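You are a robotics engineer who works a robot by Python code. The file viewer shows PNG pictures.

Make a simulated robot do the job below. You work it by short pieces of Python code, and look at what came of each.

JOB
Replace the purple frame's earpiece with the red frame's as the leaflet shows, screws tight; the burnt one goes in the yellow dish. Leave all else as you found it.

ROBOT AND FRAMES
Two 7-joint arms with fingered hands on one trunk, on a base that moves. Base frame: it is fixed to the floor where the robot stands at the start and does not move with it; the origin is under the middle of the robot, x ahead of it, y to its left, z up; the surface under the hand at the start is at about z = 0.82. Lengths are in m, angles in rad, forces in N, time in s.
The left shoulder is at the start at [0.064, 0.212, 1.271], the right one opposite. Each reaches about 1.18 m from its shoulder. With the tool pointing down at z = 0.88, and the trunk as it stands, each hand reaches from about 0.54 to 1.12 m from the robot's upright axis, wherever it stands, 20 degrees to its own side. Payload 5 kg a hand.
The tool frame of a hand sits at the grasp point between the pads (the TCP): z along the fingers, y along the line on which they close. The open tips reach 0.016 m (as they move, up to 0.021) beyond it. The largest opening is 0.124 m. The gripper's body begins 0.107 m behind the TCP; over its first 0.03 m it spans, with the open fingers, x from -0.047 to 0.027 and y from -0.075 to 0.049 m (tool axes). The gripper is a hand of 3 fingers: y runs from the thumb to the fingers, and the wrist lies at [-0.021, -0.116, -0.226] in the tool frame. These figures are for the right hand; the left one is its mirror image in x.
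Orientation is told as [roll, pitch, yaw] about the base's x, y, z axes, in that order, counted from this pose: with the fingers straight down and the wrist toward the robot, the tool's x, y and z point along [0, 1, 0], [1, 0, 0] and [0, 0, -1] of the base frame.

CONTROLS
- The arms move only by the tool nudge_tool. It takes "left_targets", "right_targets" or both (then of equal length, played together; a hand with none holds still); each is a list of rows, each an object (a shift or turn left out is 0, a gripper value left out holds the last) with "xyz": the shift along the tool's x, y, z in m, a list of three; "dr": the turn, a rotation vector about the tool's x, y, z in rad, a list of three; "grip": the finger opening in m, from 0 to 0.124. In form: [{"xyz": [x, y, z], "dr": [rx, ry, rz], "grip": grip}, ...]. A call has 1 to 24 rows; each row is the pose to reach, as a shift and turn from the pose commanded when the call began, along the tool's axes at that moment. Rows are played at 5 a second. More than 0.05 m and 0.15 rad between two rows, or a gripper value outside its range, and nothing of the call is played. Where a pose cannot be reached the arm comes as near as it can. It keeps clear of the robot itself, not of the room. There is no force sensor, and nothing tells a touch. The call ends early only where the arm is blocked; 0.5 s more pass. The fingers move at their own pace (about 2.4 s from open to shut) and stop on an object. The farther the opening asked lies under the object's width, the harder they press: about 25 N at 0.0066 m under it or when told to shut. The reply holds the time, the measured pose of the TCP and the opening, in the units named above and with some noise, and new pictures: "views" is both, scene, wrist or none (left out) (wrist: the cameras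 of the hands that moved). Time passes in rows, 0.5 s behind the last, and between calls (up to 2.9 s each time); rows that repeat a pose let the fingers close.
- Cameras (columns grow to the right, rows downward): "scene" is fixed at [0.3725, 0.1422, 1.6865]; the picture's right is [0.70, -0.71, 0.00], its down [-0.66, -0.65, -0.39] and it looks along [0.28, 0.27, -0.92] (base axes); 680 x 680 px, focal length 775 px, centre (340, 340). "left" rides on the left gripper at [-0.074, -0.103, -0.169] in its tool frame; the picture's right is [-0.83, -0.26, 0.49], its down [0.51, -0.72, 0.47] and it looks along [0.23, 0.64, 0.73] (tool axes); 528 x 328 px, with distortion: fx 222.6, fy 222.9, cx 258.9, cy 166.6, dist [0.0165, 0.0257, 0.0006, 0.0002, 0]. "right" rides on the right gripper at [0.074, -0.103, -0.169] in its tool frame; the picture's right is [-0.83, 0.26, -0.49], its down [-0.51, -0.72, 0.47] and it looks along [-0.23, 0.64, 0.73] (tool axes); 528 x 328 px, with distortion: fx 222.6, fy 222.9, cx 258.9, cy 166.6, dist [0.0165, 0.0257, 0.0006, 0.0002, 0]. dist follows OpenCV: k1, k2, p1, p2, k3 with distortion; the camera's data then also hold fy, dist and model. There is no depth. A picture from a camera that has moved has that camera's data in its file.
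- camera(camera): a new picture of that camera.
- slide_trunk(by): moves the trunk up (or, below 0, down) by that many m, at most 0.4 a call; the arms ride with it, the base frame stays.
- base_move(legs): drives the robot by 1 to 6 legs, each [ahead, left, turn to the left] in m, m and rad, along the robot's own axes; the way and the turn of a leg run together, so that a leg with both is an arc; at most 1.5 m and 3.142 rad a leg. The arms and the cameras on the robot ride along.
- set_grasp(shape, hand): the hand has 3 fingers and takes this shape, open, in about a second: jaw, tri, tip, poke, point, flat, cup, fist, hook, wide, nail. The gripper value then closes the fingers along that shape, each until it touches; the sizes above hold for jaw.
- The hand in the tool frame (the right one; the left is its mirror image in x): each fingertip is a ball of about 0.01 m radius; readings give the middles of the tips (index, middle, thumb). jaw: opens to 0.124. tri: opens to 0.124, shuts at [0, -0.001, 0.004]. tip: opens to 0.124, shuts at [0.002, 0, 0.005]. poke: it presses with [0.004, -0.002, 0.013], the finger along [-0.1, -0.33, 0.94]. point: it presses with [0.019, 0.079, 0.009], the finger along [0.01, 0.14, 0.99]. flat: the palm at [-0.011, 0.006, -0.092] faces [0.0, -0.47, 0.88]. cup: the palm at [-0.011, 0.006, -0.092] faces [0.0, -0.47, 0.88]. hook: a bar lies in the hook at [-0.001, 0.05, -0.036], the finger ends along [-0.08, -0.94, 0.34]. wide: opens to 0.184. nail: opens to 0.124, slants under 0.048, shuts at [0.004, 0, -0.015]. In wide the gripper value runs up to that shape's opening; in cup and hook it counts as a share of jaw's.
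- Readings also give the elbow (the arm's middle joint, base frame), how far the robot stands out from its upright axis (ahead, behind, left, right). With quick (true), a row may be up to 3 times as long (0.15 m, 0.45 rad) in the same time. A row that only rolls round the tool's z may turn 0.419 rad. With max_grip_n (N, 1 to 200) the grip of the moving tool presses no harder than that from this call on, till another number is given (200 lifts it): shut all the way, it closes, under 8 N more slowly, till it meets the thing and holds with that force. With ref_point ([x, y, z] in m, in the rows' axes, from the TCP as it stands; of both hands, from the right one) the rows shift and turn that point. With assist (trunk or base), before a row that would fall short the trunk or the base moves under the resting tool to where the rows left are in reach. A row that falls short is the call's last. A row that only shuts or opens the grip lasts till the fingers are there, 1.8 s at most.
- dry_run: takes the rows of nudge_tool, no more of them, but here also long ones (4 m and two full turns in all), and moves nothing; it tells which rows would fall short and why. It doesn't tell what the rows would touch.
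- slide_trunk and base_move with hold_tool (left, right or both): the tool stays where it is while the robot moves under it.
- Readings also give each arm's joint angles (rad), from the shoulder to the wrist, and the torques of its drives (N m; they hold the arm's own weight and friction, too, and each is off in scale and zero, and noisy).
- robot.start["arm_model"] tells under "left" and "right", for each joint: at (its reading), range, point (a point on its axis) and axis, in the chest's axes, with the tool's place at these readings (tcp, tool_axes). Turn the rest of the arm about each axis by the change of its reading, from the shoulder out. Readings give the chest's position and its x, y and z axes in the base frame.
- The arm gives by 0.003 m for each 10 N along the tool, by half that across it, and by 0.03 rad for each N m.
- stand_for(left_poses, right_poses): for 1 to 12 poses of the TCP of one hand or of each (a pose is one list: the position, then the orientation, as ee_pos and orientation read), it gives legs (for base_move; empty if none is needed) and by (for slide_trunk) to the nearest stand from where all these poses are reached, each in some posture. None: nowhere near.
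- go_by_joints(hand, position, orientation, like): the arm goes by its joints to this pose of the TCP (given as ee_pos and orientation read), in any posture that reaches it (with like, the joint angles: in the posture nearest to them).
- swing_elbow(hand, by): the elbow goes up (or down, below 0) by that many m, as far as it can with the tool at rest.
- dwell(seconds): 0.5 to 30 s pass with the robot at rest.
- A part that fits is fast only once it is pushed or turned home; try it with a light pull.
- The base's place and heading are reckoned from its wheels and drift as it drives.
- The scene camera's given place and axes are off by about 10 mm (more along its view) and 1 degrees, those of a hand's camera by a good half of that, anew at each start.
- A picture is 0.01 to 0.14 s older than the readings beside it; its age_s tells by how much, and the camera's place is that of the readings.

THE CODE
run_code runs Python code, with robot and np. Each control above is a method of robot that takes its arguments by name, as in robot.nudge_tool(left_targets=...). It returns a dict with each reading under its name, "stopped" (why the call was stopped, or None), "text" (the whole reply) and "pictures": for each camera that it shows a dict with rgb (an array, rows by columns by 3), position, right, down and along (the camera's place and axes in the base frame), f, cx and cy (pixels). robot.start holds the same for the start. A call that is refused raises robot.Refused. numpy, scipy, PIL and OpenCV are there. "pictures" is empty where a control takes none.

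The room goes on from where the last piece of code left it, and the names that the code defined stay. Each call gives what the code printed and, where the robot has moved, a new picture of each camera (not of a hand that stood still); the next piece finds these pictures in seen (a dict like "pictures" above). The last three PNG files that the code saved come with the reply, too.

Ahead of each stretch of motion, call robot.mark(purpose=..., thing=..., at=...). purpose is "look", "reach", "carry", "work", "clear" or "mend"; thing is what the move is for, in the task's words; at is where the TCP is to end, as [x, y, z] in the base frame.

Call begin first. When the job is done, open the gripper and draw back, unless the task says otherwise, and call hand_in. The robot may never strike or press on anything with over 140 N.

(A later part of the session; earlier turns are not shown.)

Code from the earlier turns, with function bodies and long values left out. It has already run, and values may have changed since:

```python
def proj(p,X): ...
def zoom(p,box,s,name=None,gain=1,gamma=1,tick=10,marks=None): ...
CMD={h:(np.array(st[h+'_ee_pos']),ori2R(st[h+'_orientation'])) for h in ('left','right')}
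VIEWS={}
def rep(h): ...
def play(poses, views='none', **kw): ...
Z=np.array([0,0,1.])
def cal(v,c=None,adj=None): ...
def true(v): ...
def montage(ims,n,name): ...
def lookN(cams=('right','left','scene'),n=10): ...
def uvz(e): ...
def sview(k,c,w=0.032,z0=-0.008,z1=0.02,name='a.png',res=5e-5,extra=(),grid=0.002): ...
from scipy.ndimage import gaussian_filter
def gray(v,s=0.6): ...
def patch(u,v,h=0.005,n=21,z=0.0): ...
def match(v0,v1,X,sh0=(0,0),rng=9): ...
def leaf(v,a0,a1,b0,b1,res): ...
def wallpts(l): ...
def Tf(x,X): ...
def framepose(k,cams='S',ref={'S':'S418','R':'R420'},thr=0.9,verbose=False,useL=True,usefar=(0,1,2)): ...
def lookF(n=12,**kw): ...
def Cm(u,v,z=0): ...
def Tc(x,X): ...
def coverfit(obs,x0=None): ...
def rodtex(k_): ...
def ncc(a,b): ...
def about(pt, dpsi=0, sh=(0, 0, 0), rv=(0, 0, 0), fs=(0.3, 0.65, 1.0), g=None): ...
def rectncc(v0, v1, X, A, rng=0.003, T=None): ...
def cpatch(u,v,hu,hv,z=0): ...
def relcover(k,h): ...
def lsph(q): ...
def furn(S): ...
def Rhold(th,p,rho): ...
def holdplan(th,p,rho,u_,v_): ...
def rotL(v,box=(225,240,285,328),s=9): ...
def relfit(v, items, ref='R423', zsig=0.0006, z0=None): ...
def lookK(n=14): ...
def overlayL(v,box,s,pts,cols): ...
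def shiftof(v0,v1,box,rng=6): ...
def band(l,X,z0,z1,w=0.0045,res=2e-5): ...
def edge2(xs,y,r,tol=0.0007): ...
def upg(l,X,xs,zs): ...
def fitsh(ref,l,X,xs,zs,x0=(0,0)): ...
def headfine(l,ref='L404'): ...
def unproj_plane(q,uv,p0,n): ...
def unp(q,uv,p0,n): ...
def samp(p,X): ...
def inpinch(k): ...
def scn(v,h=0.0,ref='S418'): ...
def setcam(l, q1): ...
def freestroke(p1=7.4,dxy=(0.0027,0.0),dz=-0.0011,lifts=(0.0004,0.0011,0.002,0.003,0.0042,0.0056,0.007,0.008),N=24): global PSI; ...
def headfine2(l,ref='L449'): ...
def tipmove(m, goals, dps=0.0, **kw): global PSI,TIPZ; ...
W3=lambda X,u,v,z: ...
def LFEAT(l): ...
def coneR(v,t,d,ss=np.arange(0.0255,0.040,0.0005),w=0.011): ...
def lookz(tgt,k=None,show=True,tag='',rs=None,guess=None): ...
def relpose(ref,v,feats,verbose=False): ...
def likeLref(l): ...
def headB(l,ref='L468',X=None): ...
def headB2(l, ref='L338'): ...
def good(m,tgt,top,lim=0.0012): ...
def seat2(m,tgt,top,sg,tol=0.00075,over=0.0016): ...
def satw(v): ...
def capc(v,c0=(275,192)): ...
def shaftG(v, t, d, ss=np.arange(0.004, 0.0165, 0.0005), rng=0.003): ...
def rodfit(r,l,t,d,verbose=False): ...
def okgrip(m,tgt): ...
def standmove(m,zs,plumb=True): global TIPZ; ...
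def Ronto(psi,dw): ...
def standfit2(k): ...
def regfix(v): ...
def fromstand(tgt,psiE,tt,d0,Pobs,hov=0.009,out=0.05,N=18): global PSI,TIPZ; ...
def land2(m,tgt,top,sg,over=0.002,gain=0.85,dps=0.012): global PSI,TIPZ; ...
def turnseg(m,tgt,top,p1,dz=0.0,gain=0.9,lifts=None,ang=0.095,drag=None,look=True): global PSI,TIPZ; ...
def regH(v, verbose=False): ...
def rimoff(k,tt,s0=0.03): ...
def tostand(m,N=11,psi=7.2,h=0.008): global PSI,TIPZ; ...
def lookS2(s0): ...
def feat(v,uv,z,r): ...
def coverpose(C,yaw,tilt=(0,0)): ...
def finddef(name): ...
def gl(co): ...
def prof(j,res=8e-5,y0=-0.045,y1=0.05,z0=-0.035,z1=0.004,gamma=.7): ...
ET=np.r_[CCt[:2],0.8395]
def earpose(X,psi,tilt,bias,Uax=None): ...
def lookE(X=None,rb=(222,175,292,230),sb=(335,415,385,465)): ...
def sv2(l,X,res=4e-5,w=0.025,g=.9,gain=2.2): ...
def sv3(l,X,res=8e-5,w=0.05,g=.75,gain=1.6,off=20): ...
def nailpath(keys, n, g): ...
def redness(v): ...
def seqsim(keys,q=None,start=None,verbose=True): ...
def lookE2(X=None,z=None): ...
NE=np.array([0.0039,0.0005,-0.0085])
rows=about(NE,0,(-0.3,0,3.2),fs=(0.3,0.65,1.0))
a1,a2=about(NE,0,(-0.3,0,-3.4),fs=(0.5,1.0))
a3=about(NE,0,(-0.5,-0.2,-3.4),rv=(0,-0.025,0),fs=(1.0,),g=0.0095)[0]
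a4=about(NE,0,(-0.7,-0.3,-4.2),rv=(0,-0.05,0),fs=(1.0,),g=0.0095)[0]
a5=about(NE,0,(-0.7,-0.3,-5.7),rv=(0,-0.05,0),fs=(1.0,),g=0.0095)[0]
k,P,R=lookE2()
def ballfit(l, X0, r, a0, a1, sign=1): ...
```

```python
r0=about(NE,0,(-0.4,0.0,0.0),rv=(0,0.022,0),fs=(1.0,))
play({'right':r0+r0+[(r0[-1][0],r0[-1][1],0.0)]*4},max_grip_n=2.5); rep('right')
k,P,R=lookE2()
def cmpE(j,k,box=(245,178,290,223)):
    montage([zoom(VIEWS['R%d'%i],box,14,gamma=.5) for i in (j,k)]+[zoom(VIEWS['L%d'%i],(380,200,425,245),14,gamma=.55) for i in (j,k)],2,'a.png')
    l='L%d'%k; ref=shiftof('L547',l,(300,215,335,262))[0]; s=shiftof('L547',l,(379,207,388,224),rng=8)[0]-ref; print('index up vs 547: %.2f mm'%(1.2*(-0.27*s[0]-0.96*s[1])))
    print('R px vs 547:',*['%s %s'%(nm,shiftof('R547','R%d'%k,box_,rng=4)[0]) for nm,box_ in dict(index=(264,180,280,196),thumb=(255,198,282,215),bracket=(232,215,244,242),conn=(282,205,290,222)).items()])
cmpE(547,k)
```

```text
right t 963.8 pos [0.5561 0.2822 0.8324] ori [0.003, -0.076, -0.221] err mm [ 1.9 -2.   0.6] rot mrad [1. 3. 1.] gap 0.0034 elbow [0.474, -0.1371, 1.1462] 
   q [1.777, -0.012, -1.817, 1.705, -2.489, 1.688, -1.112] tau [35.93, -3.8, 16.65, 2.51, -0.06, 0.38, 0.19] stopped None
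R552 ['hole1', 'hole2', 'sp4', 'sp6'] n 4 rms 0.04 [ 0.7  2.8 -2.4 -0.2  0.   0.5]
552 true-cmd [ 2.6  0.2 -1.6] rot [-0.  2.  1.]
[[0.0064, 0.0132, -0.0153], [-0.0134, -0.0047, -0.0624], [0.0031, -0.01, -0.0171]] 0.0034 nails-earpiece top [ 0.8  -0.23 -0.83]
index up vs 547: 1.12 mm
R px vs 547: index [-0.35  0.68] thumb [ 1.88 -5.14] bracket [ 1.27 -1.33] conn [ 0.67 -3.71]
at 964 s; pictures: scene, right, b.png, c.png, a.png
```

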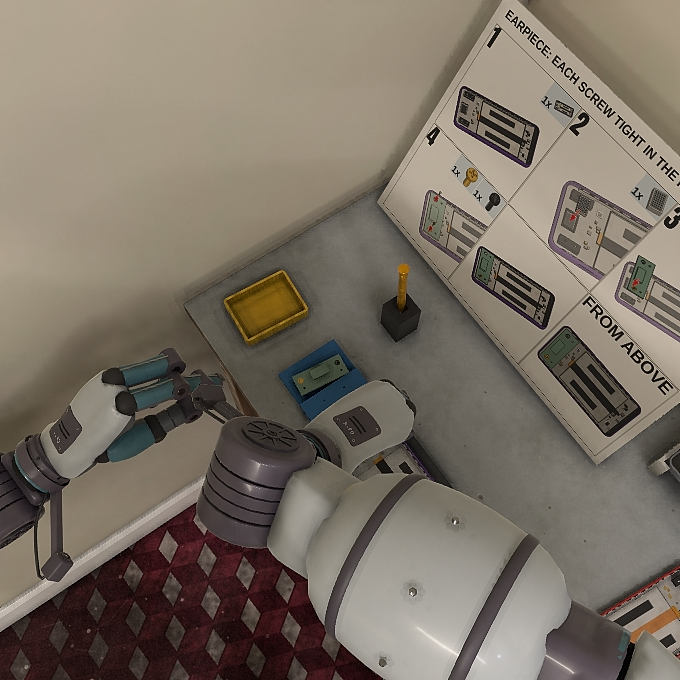

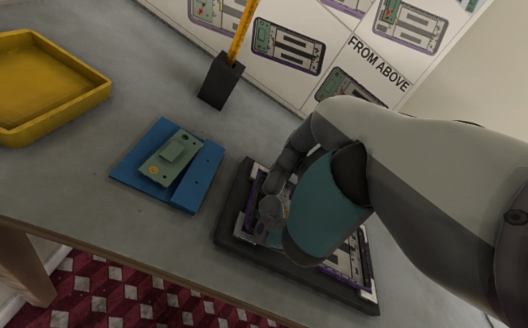

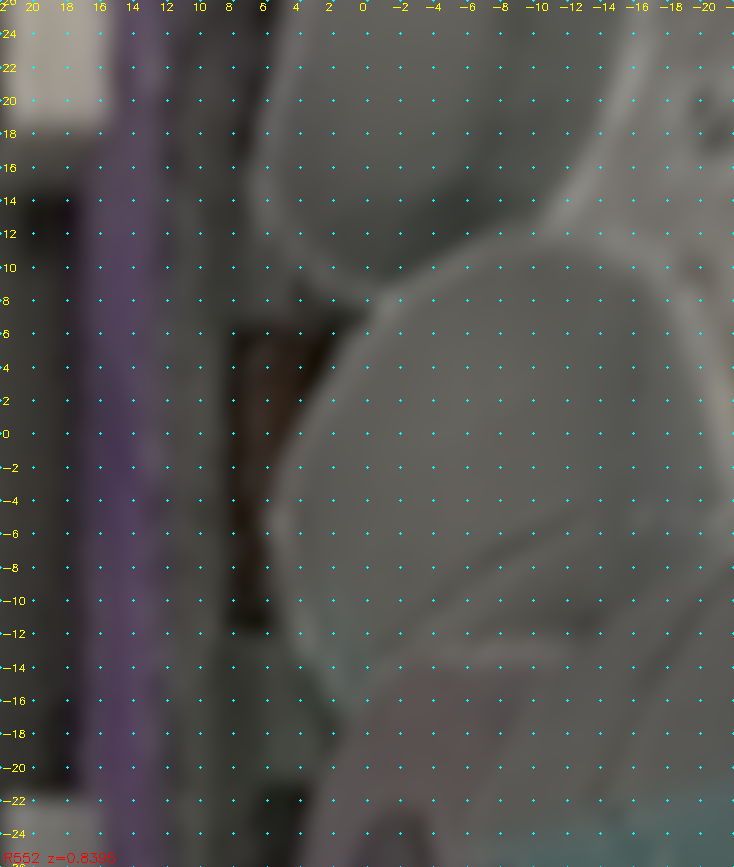

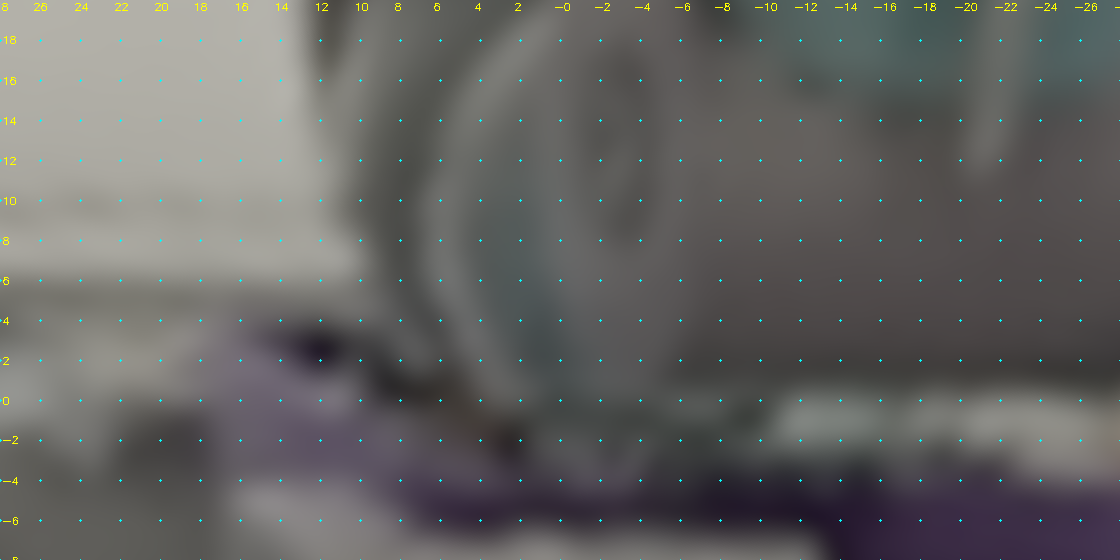

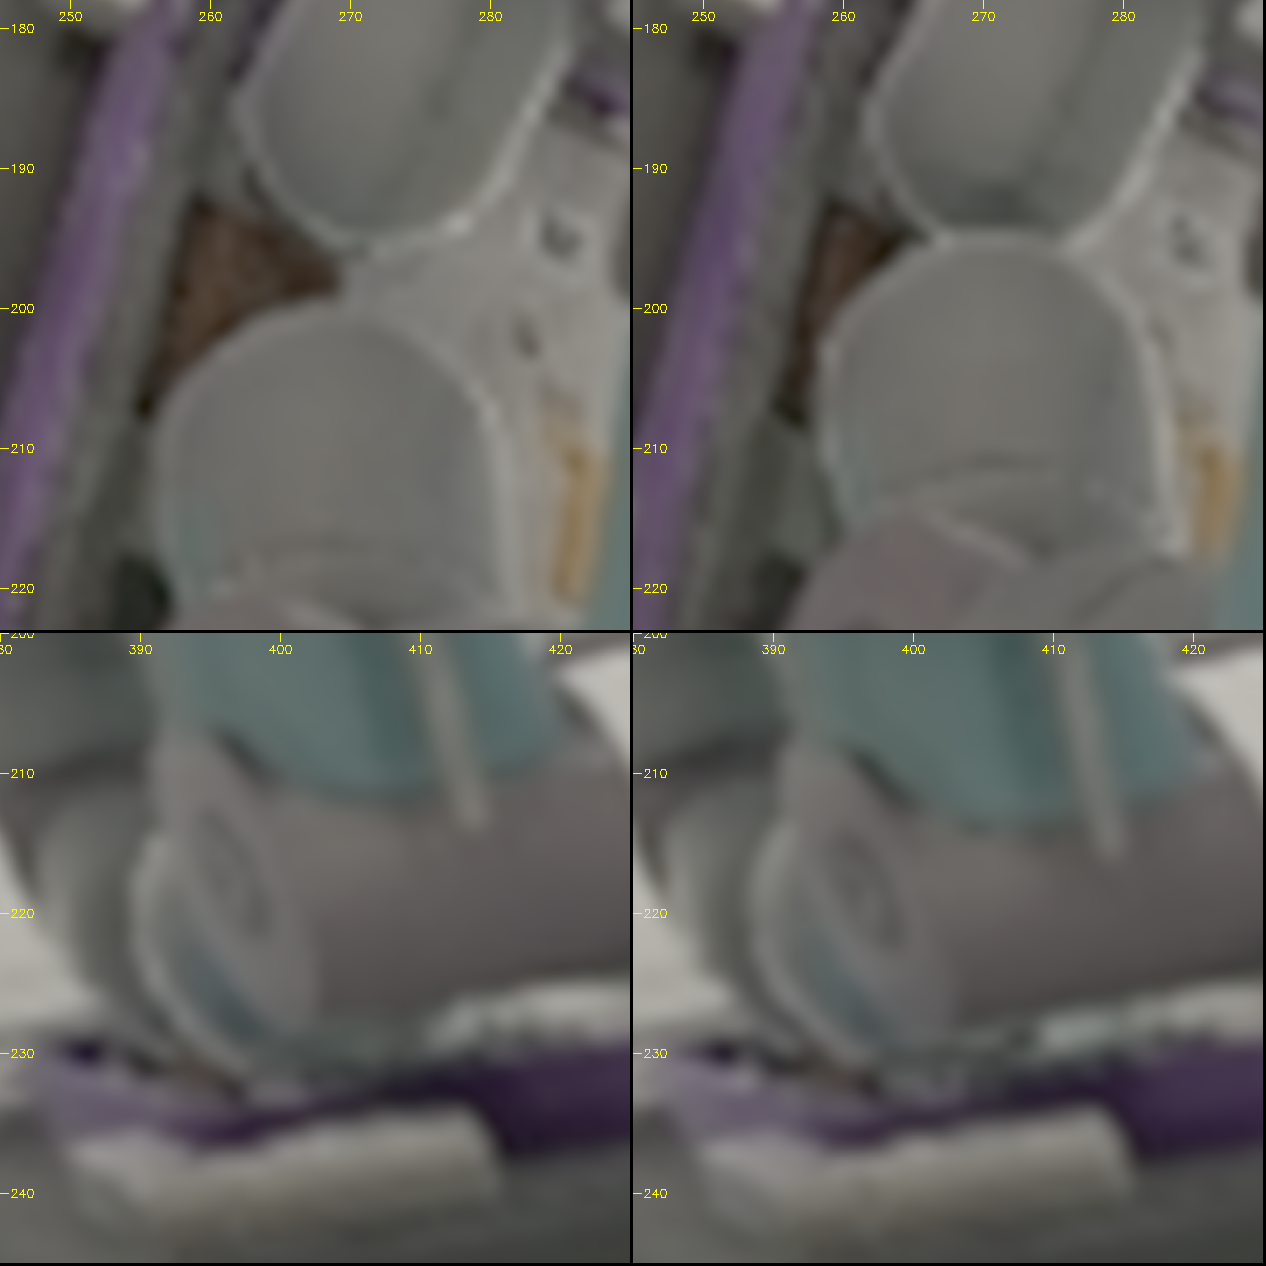

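```python
g_=0.0108
u1=about(NE,0,(0,0,2.6),rv=(0,-0.012,0),fs=(1.0,),g=g_)[0]; u2=about(NE,0,(0,0,1.0),rv=(0,-0.02,0),fs=(1.0,),g=g_)[0]; u3=about(NE,0,(0,0,-0.5),rv=(0,-0.02,0),fs=(1.0,),g=g_)[0]
play({'right':[u1,u1,u1,u1,u2,u3]}); rep('right')
k,P,R=lookE2(); cmpE(547,k)
```

```text
right t 965.5 pos [0.5561 0.2821 0.8327] ori [0.001, -0.094, -0.222] err mm [ 1.8 -2.1  1.4] rot mrad [-1.  6. -0.] gap 0.0117 elbow [0.4749, -0.1323, 1.1468] 
   q [1.778, -0.017, -1.824, 1.709, -2.499, 1.695, -1.103] tau [35.84, -2.9, 16.02, 2.65, -0.12, 0.17, 0.21] stopped None
R553 ['hole1', 'hole2', 'sp4', 'sp5', 'sp6', 'pinb'] n 6 rms 0.05 [ 0.6  2.7 -2.3 -0.4  0.4  0.6]
553 true-cmd [ 2.5 -0.  -0.5] rot [-2.  7.  1.]
[[0.0048, 0.0156, -0.0136], [-0.0125, -0.0048, -0.0567], [0.0027, -0.0159, -0.0167]] 0.0117 nails-earpiece top [ 0.7  -0.45 -0.22]
index up vs 547: 2.01 mm
R px vs 547: index [ 0.59 -1.29] thumb [ 0.17 -0.41] bracket [ 1.25 -1.81] conn [-0.25  0.3 ]
at 965 s; pictures: scene, right, b.png, c.png, a.png
```

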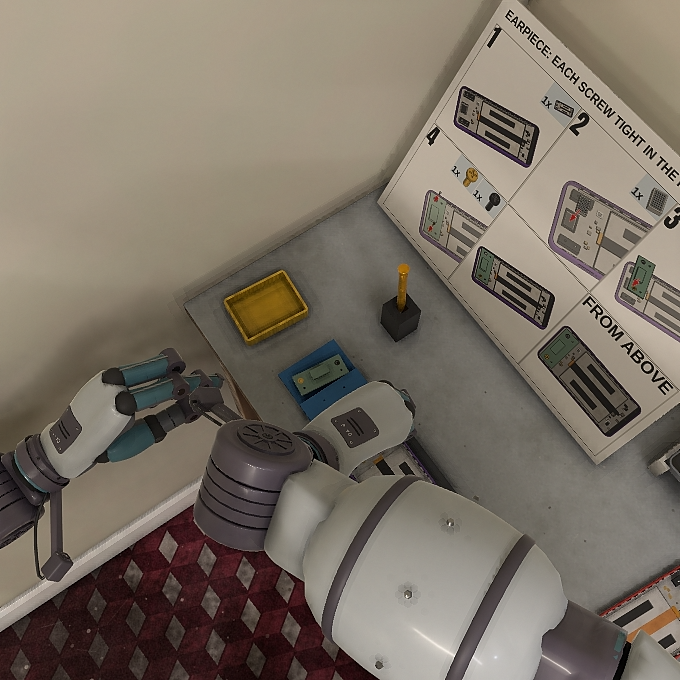

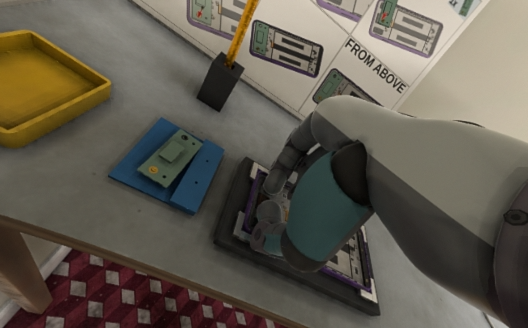

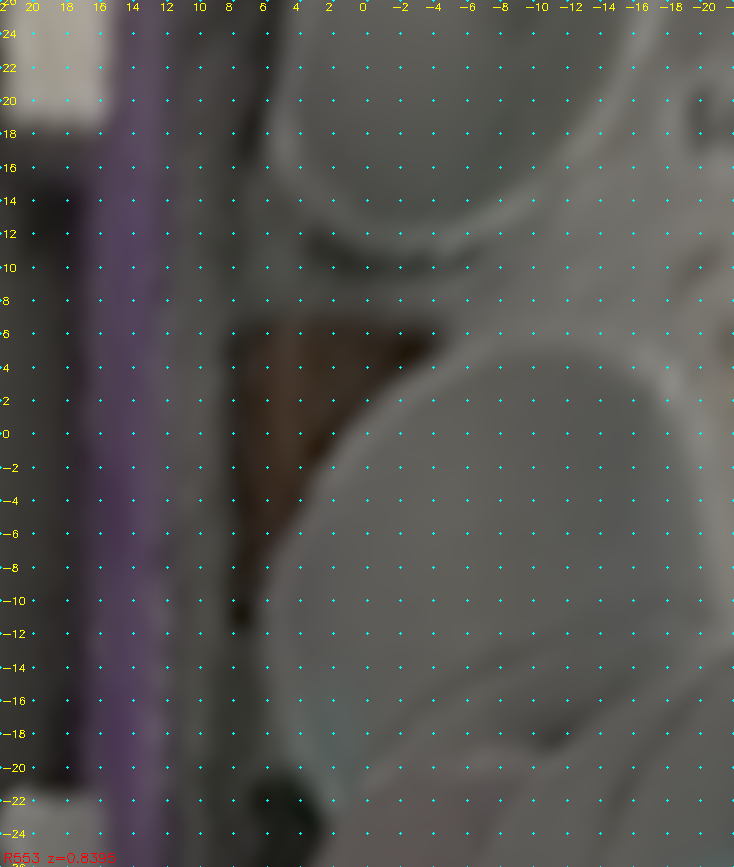

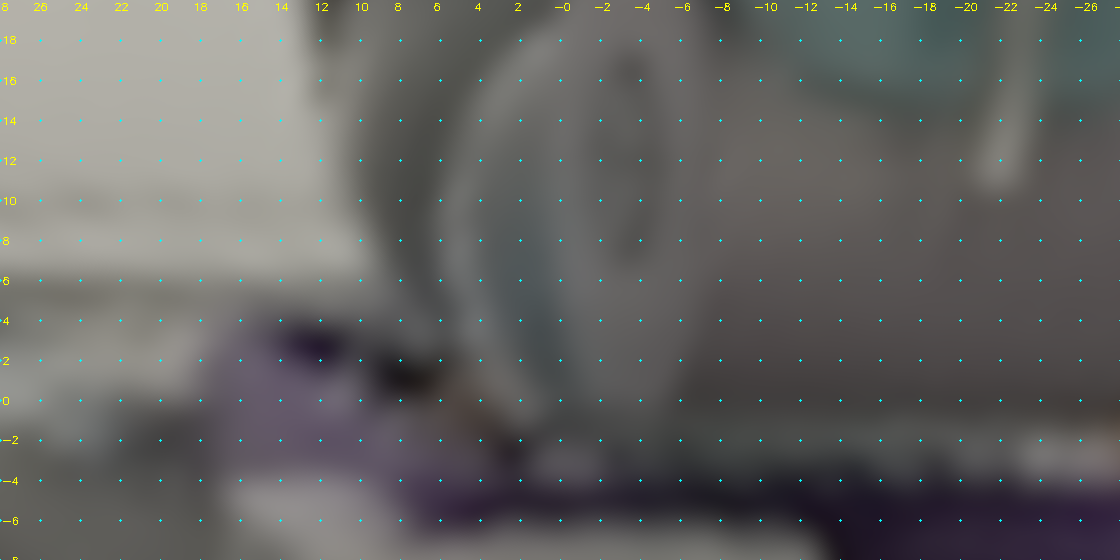

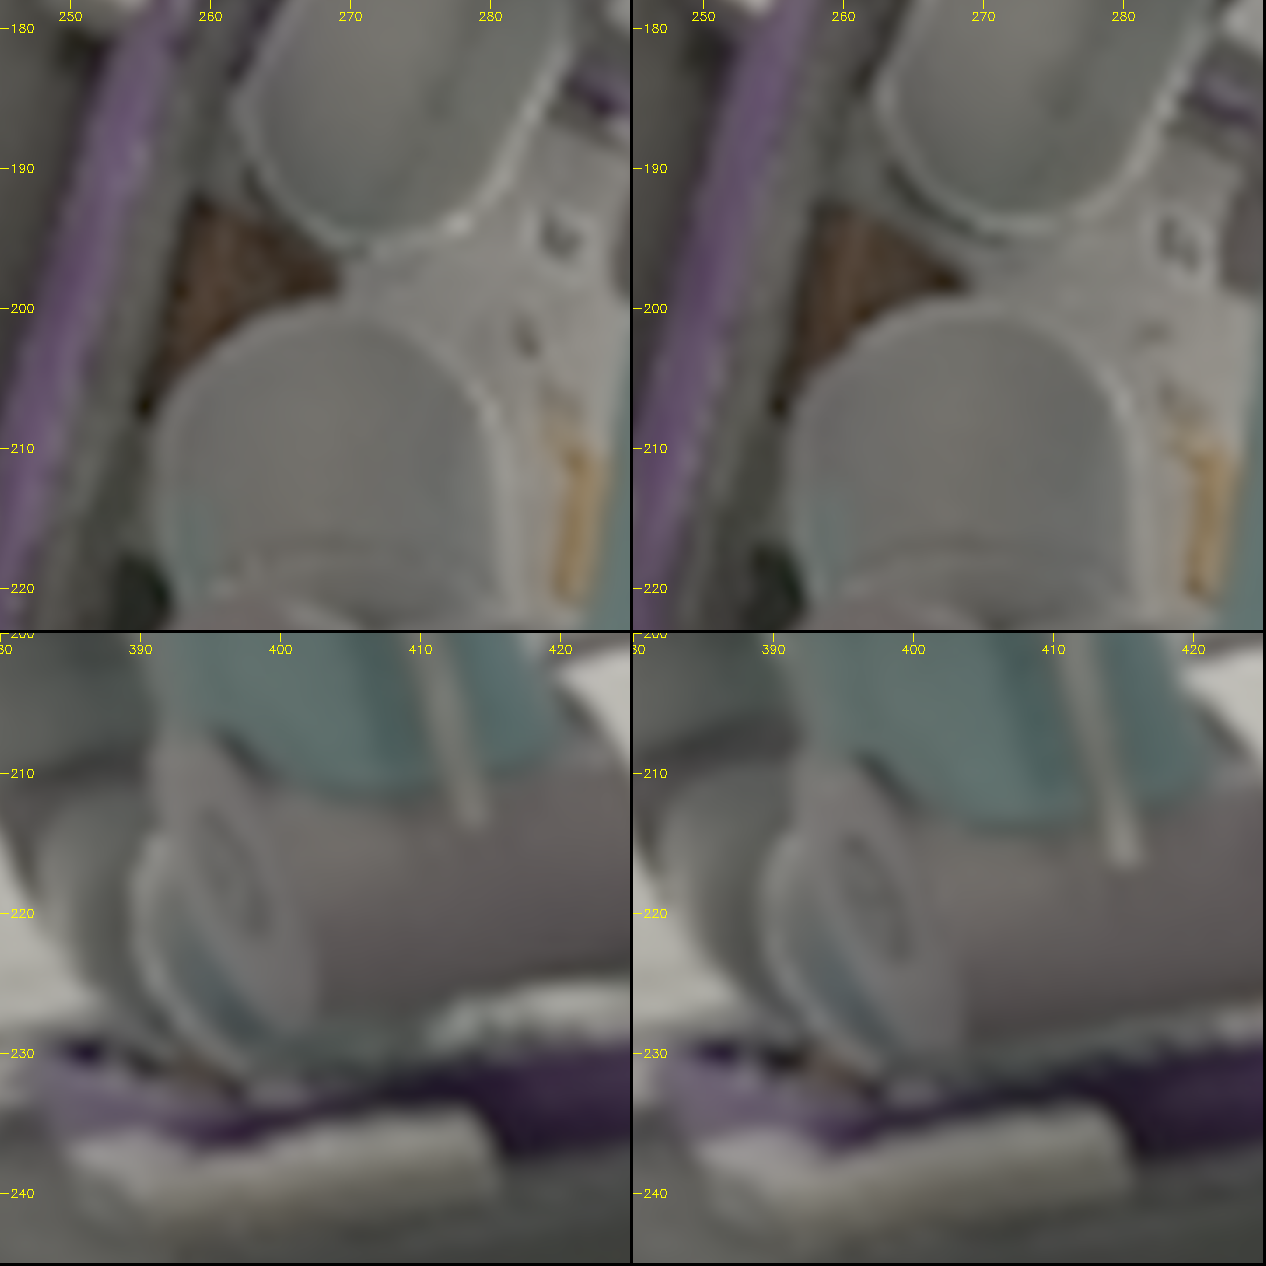

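```python
rows=[about(NE,0,s,fs=(1.0,))[0] for s in((-0.3,0,2.4),(-1.4,0.2,2.4),(-1.4,0.2,1.0),(-1.4,0.2,-0.3))]
play({'right':rows}); rep('right')
k,P,R=lookE2(); cmpE(553,k)
```

```text
right t 966.5 pos [0.5531 0.2832 0.8351] ori [0.001, -0.094, -0.222] err mm [ 0.1 -1.5  4.1] rot mrad [-1.  6. -0.] gap 0.0111 elbow [0.4782, -0.1327, 1.1495] 
   q [1.78, -0.019, -1.824, 1.709, -2.498, 1.698, -1.101] tau [33.28, -4.55, 14.48, 3.42, -0.01, 0.07, 0.31] stopped None
R554 ['hole1', 'hole2', 'sp4', 'sp6'] n 4 rms 0.05 [ 1.7  2.4 -2.6 -0.2 -0.   0.3]
554 true-cmd [2.7 0.5 0.9] rot [-1.  6.  0.]
[[0.0048, 0.0156, -0.0136], [-0.0125, -0.0048, -0.0567], [0.0018, -0.0157, -0.0166]] 0.0111 nails-earpiece top [-0.53  0.3   0.87]
index up vs 547: 3.06 mm
R px vs 547: index [ 0.61 -1.25] thumb [0.14 0.44] bracket [ 1.67 -2.26] conn [-0.1   0.12]
at 966 s; pictures: scene, b.png, c.png, a.png
```

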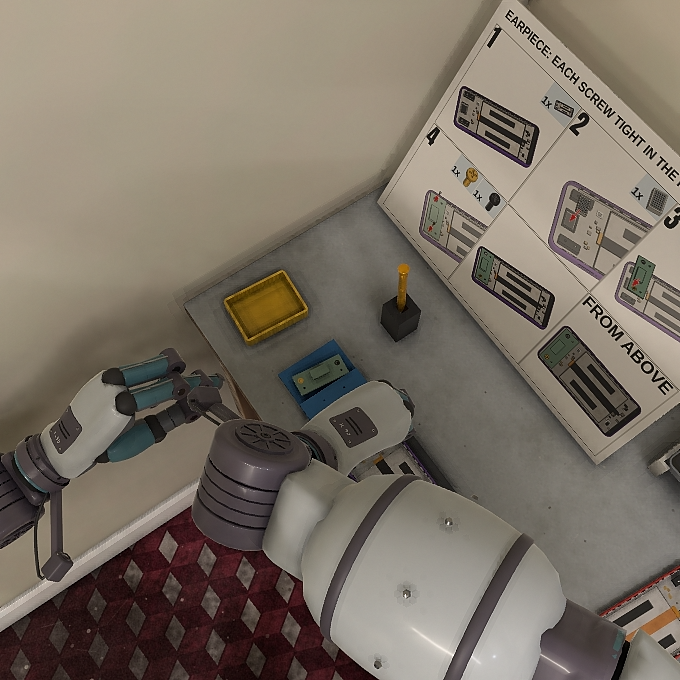

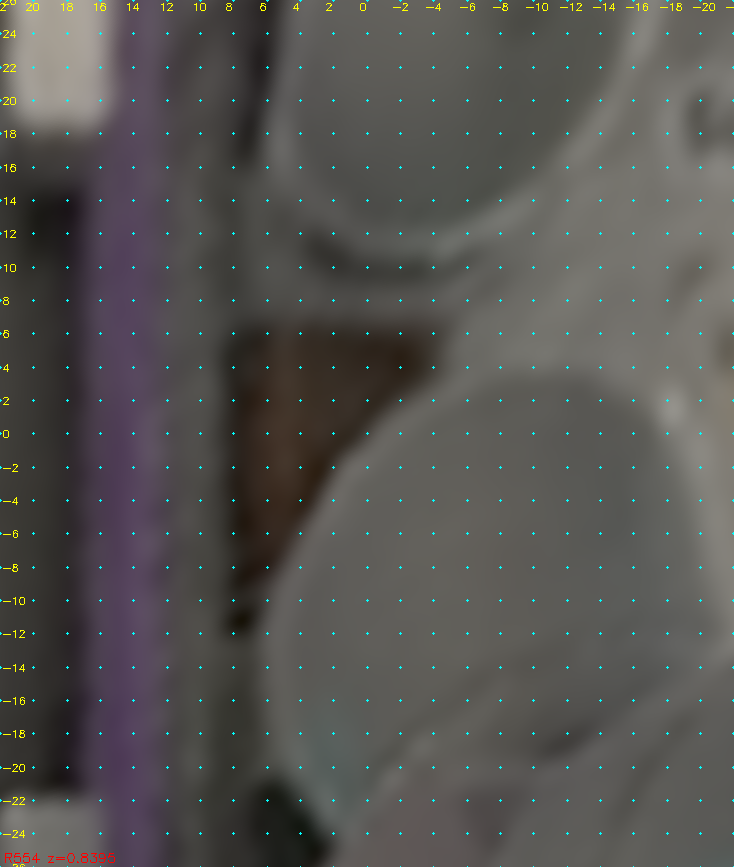

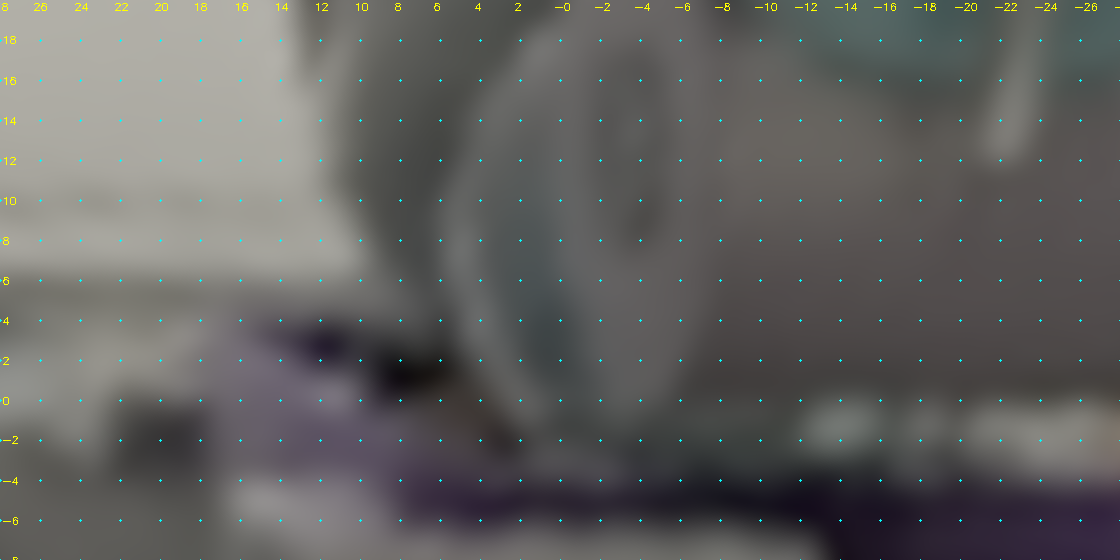

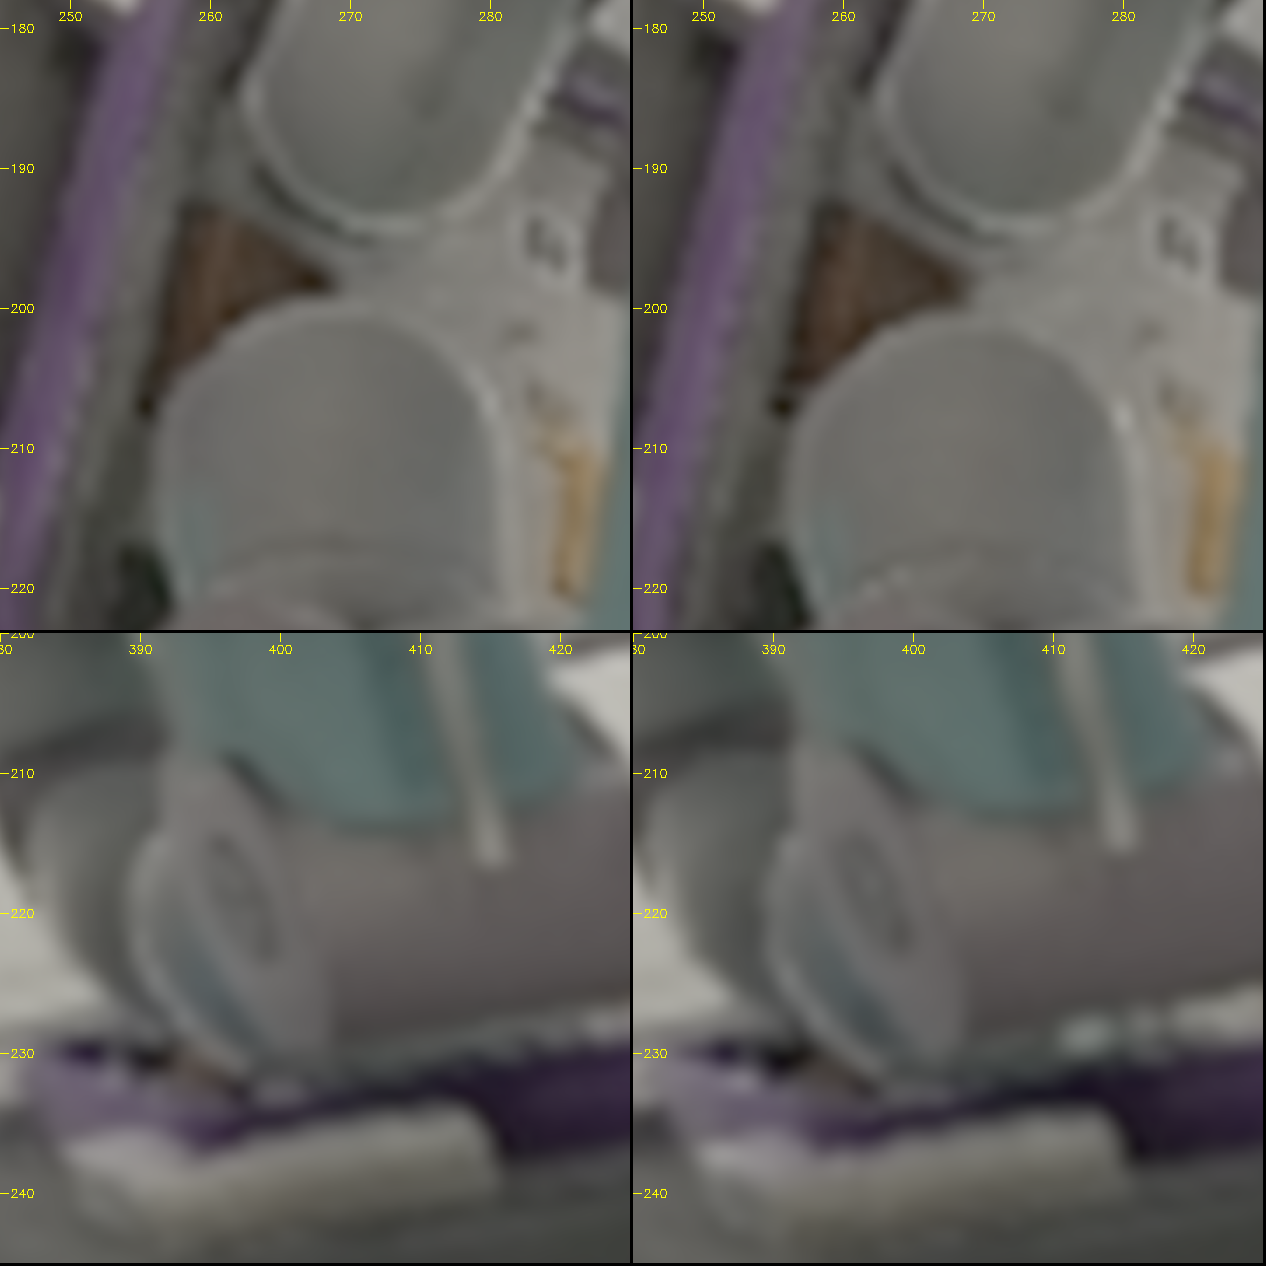

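```python
rows=[about(NE,0,s,rv=(0,t_,0),fs=(1.0,))[0] for s,t_ in(((0.3,0,3.0),0.02),((1.6,-0.1,2.6),0.05),((1.6,-0.1,1.0),0.066),((1.6,-0.1,-0.3),0.066))]
play({'right':rows}); rep('right')
k,P,R=lookE2(); cmpE(547,k)
```

```text
right t 967.6 pos [0.5569 0.2825 0.8335] ori [0.003, -0.031, -0.224] err mm [ 2.9 -1.9  2.8] rot mrad [ 3.  2. -2.] gap 0.0124 elbow [0.4764, -0.1424, 1.1466] 
   q [1.775, -0.003, -1.796, 1.696, -2.452, 1.667, -1.133] tau [35.96, -3.24, 16.48, 2.14, -0.5, -0.15, 0.24] stopped None
R555 ['hole1', 'hole2', 'sp4', 'sp5', 'sp6'] n 5 rms 0.04 [ 0.1  2.9 -2.8 -0.2  0.1  0.4]
555 true-cmd [2.7 0.4 0.1] rot [ 2.  1. -1.]
[[0.0065, 0.0154, -0.0143], [-0.0125, -0.0048, -0.0567], [0.0028, -0.018, -0.0164]] 0.0124 nails-earpiece top [ 1.04  0.1  -0.22]
index up vs 547: 0.90 mm
R px vs 547: index [ 0.62 -1.41] thumb [-0.36  2.19] bracket [0.43 0.15] conn [0.07 0.28]
at 968 s; pictures: scene, right, b.png, c.png, a.png
```

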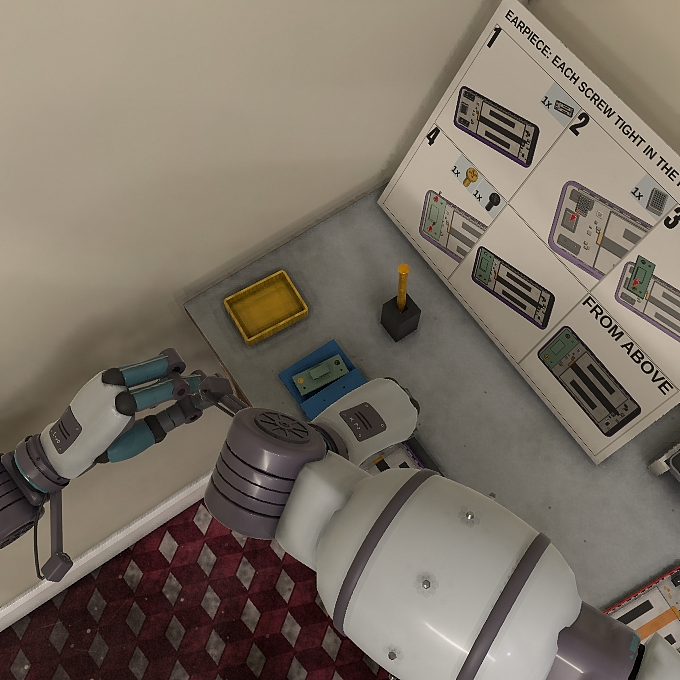

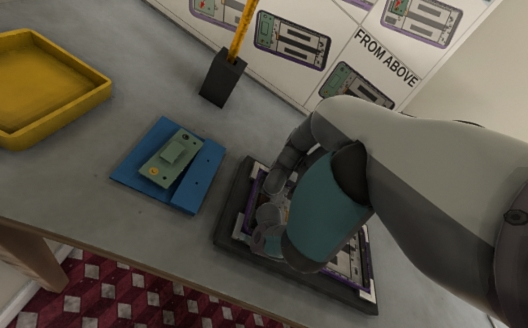

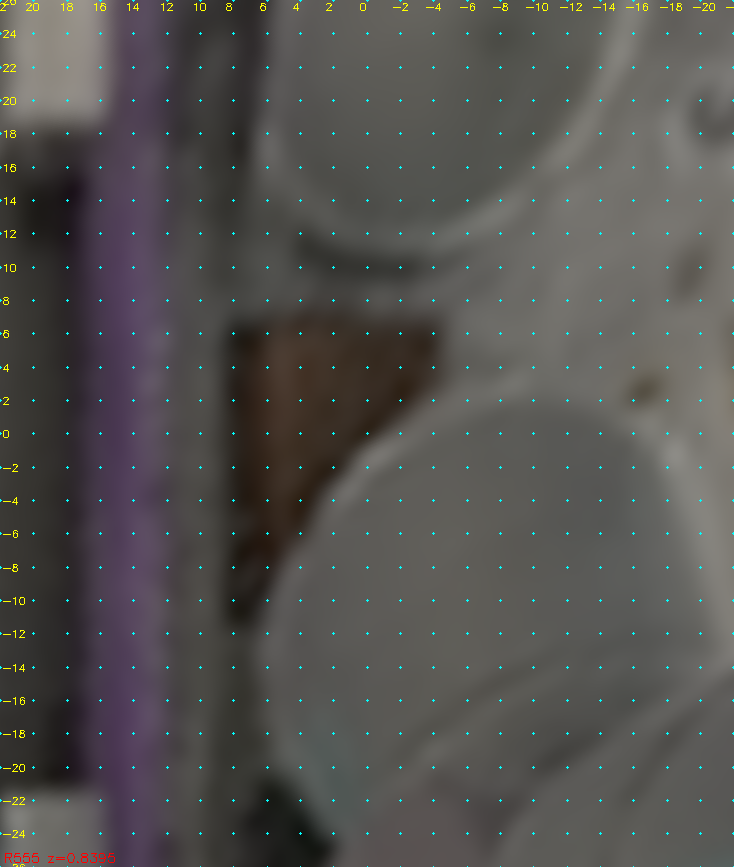

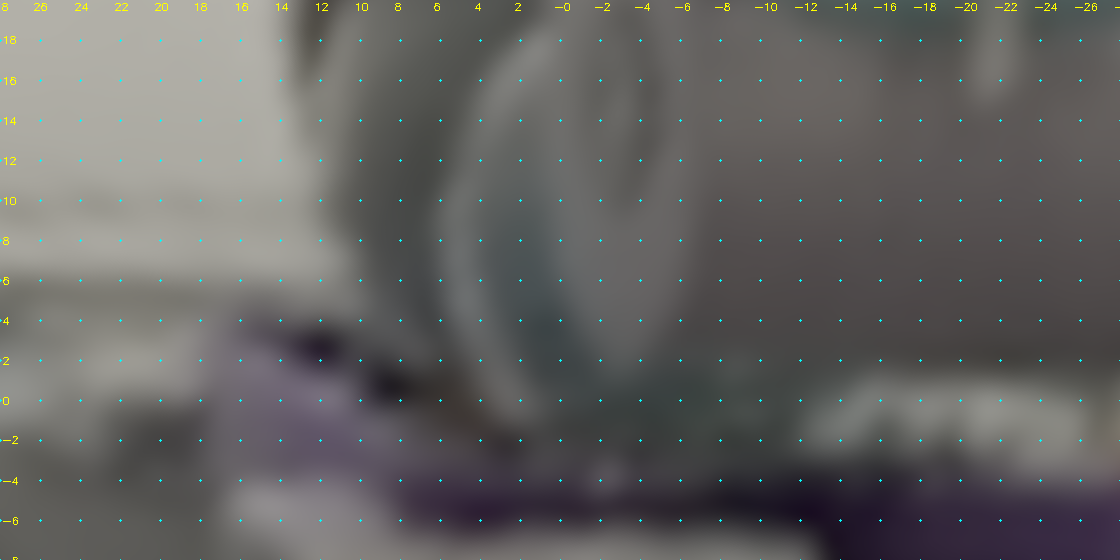

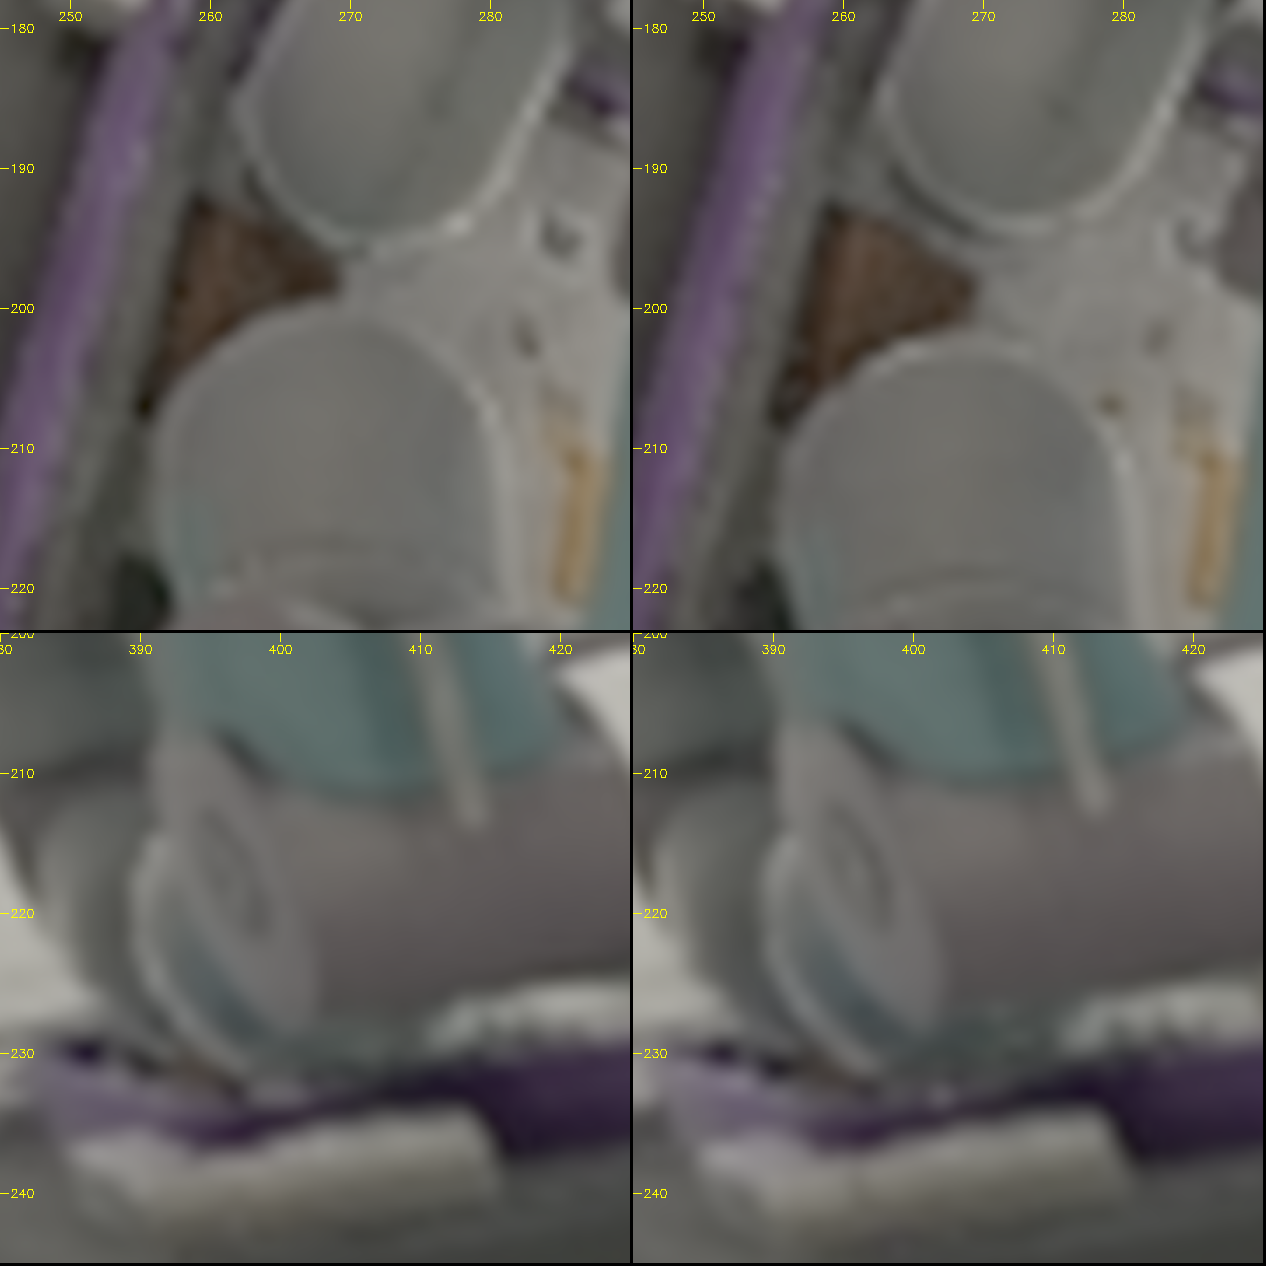

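```python
P0,R0_1=CMD['right']
play({'right':[(P0,R0_1,0.0)]*6},max_grip_n=2.5); rep('right')
k,P,R=lookE2(); cmpE(547,k)
```

```text
right t 969.0 pos [0.5571 0.2829 0.833 ] ori [0.003, -0.033, -0.224] err mm [ 3.1 -1.5  2.3] rot mrad [ 2. -0. -2.] gap 0.0083 elbow [0.4764, -0.1424, 1.1466] 
   q [1.773, -0.005, -1.798, 1.695, -2.454, 1.669, -1.131] tau [35.94, -3.39, 17.29, 2.36, -0.36, 0.4, 0.18] stopped None
R556 ['hole1', 'hole2', 'sp4', 'sp6'] n 4 rms 0.07 [ 0.9  2.9 -2.2 -0.2  0.1  0.4]
556 true-cmd [ 2.8  0.8 -0.5] rot [ 1. -0. -2.]
[[0.0063, 0.0129, -0.0152], [-0.0115, -0.0058, -0.0618], [0.0032, -0.0161, -0.0172]] 0.0083 nails-earpiece top [ 1.07  0.44 -0.75]
index up vs 547: 0.25 mm
R px vs 547: index [-0.11  0.43] thumb [0.28 0.57] bracket [1.19 0.06] conn [0.43 0.06]
at 969 s; pictures: scene, right, b.png, c.png, a.png
```

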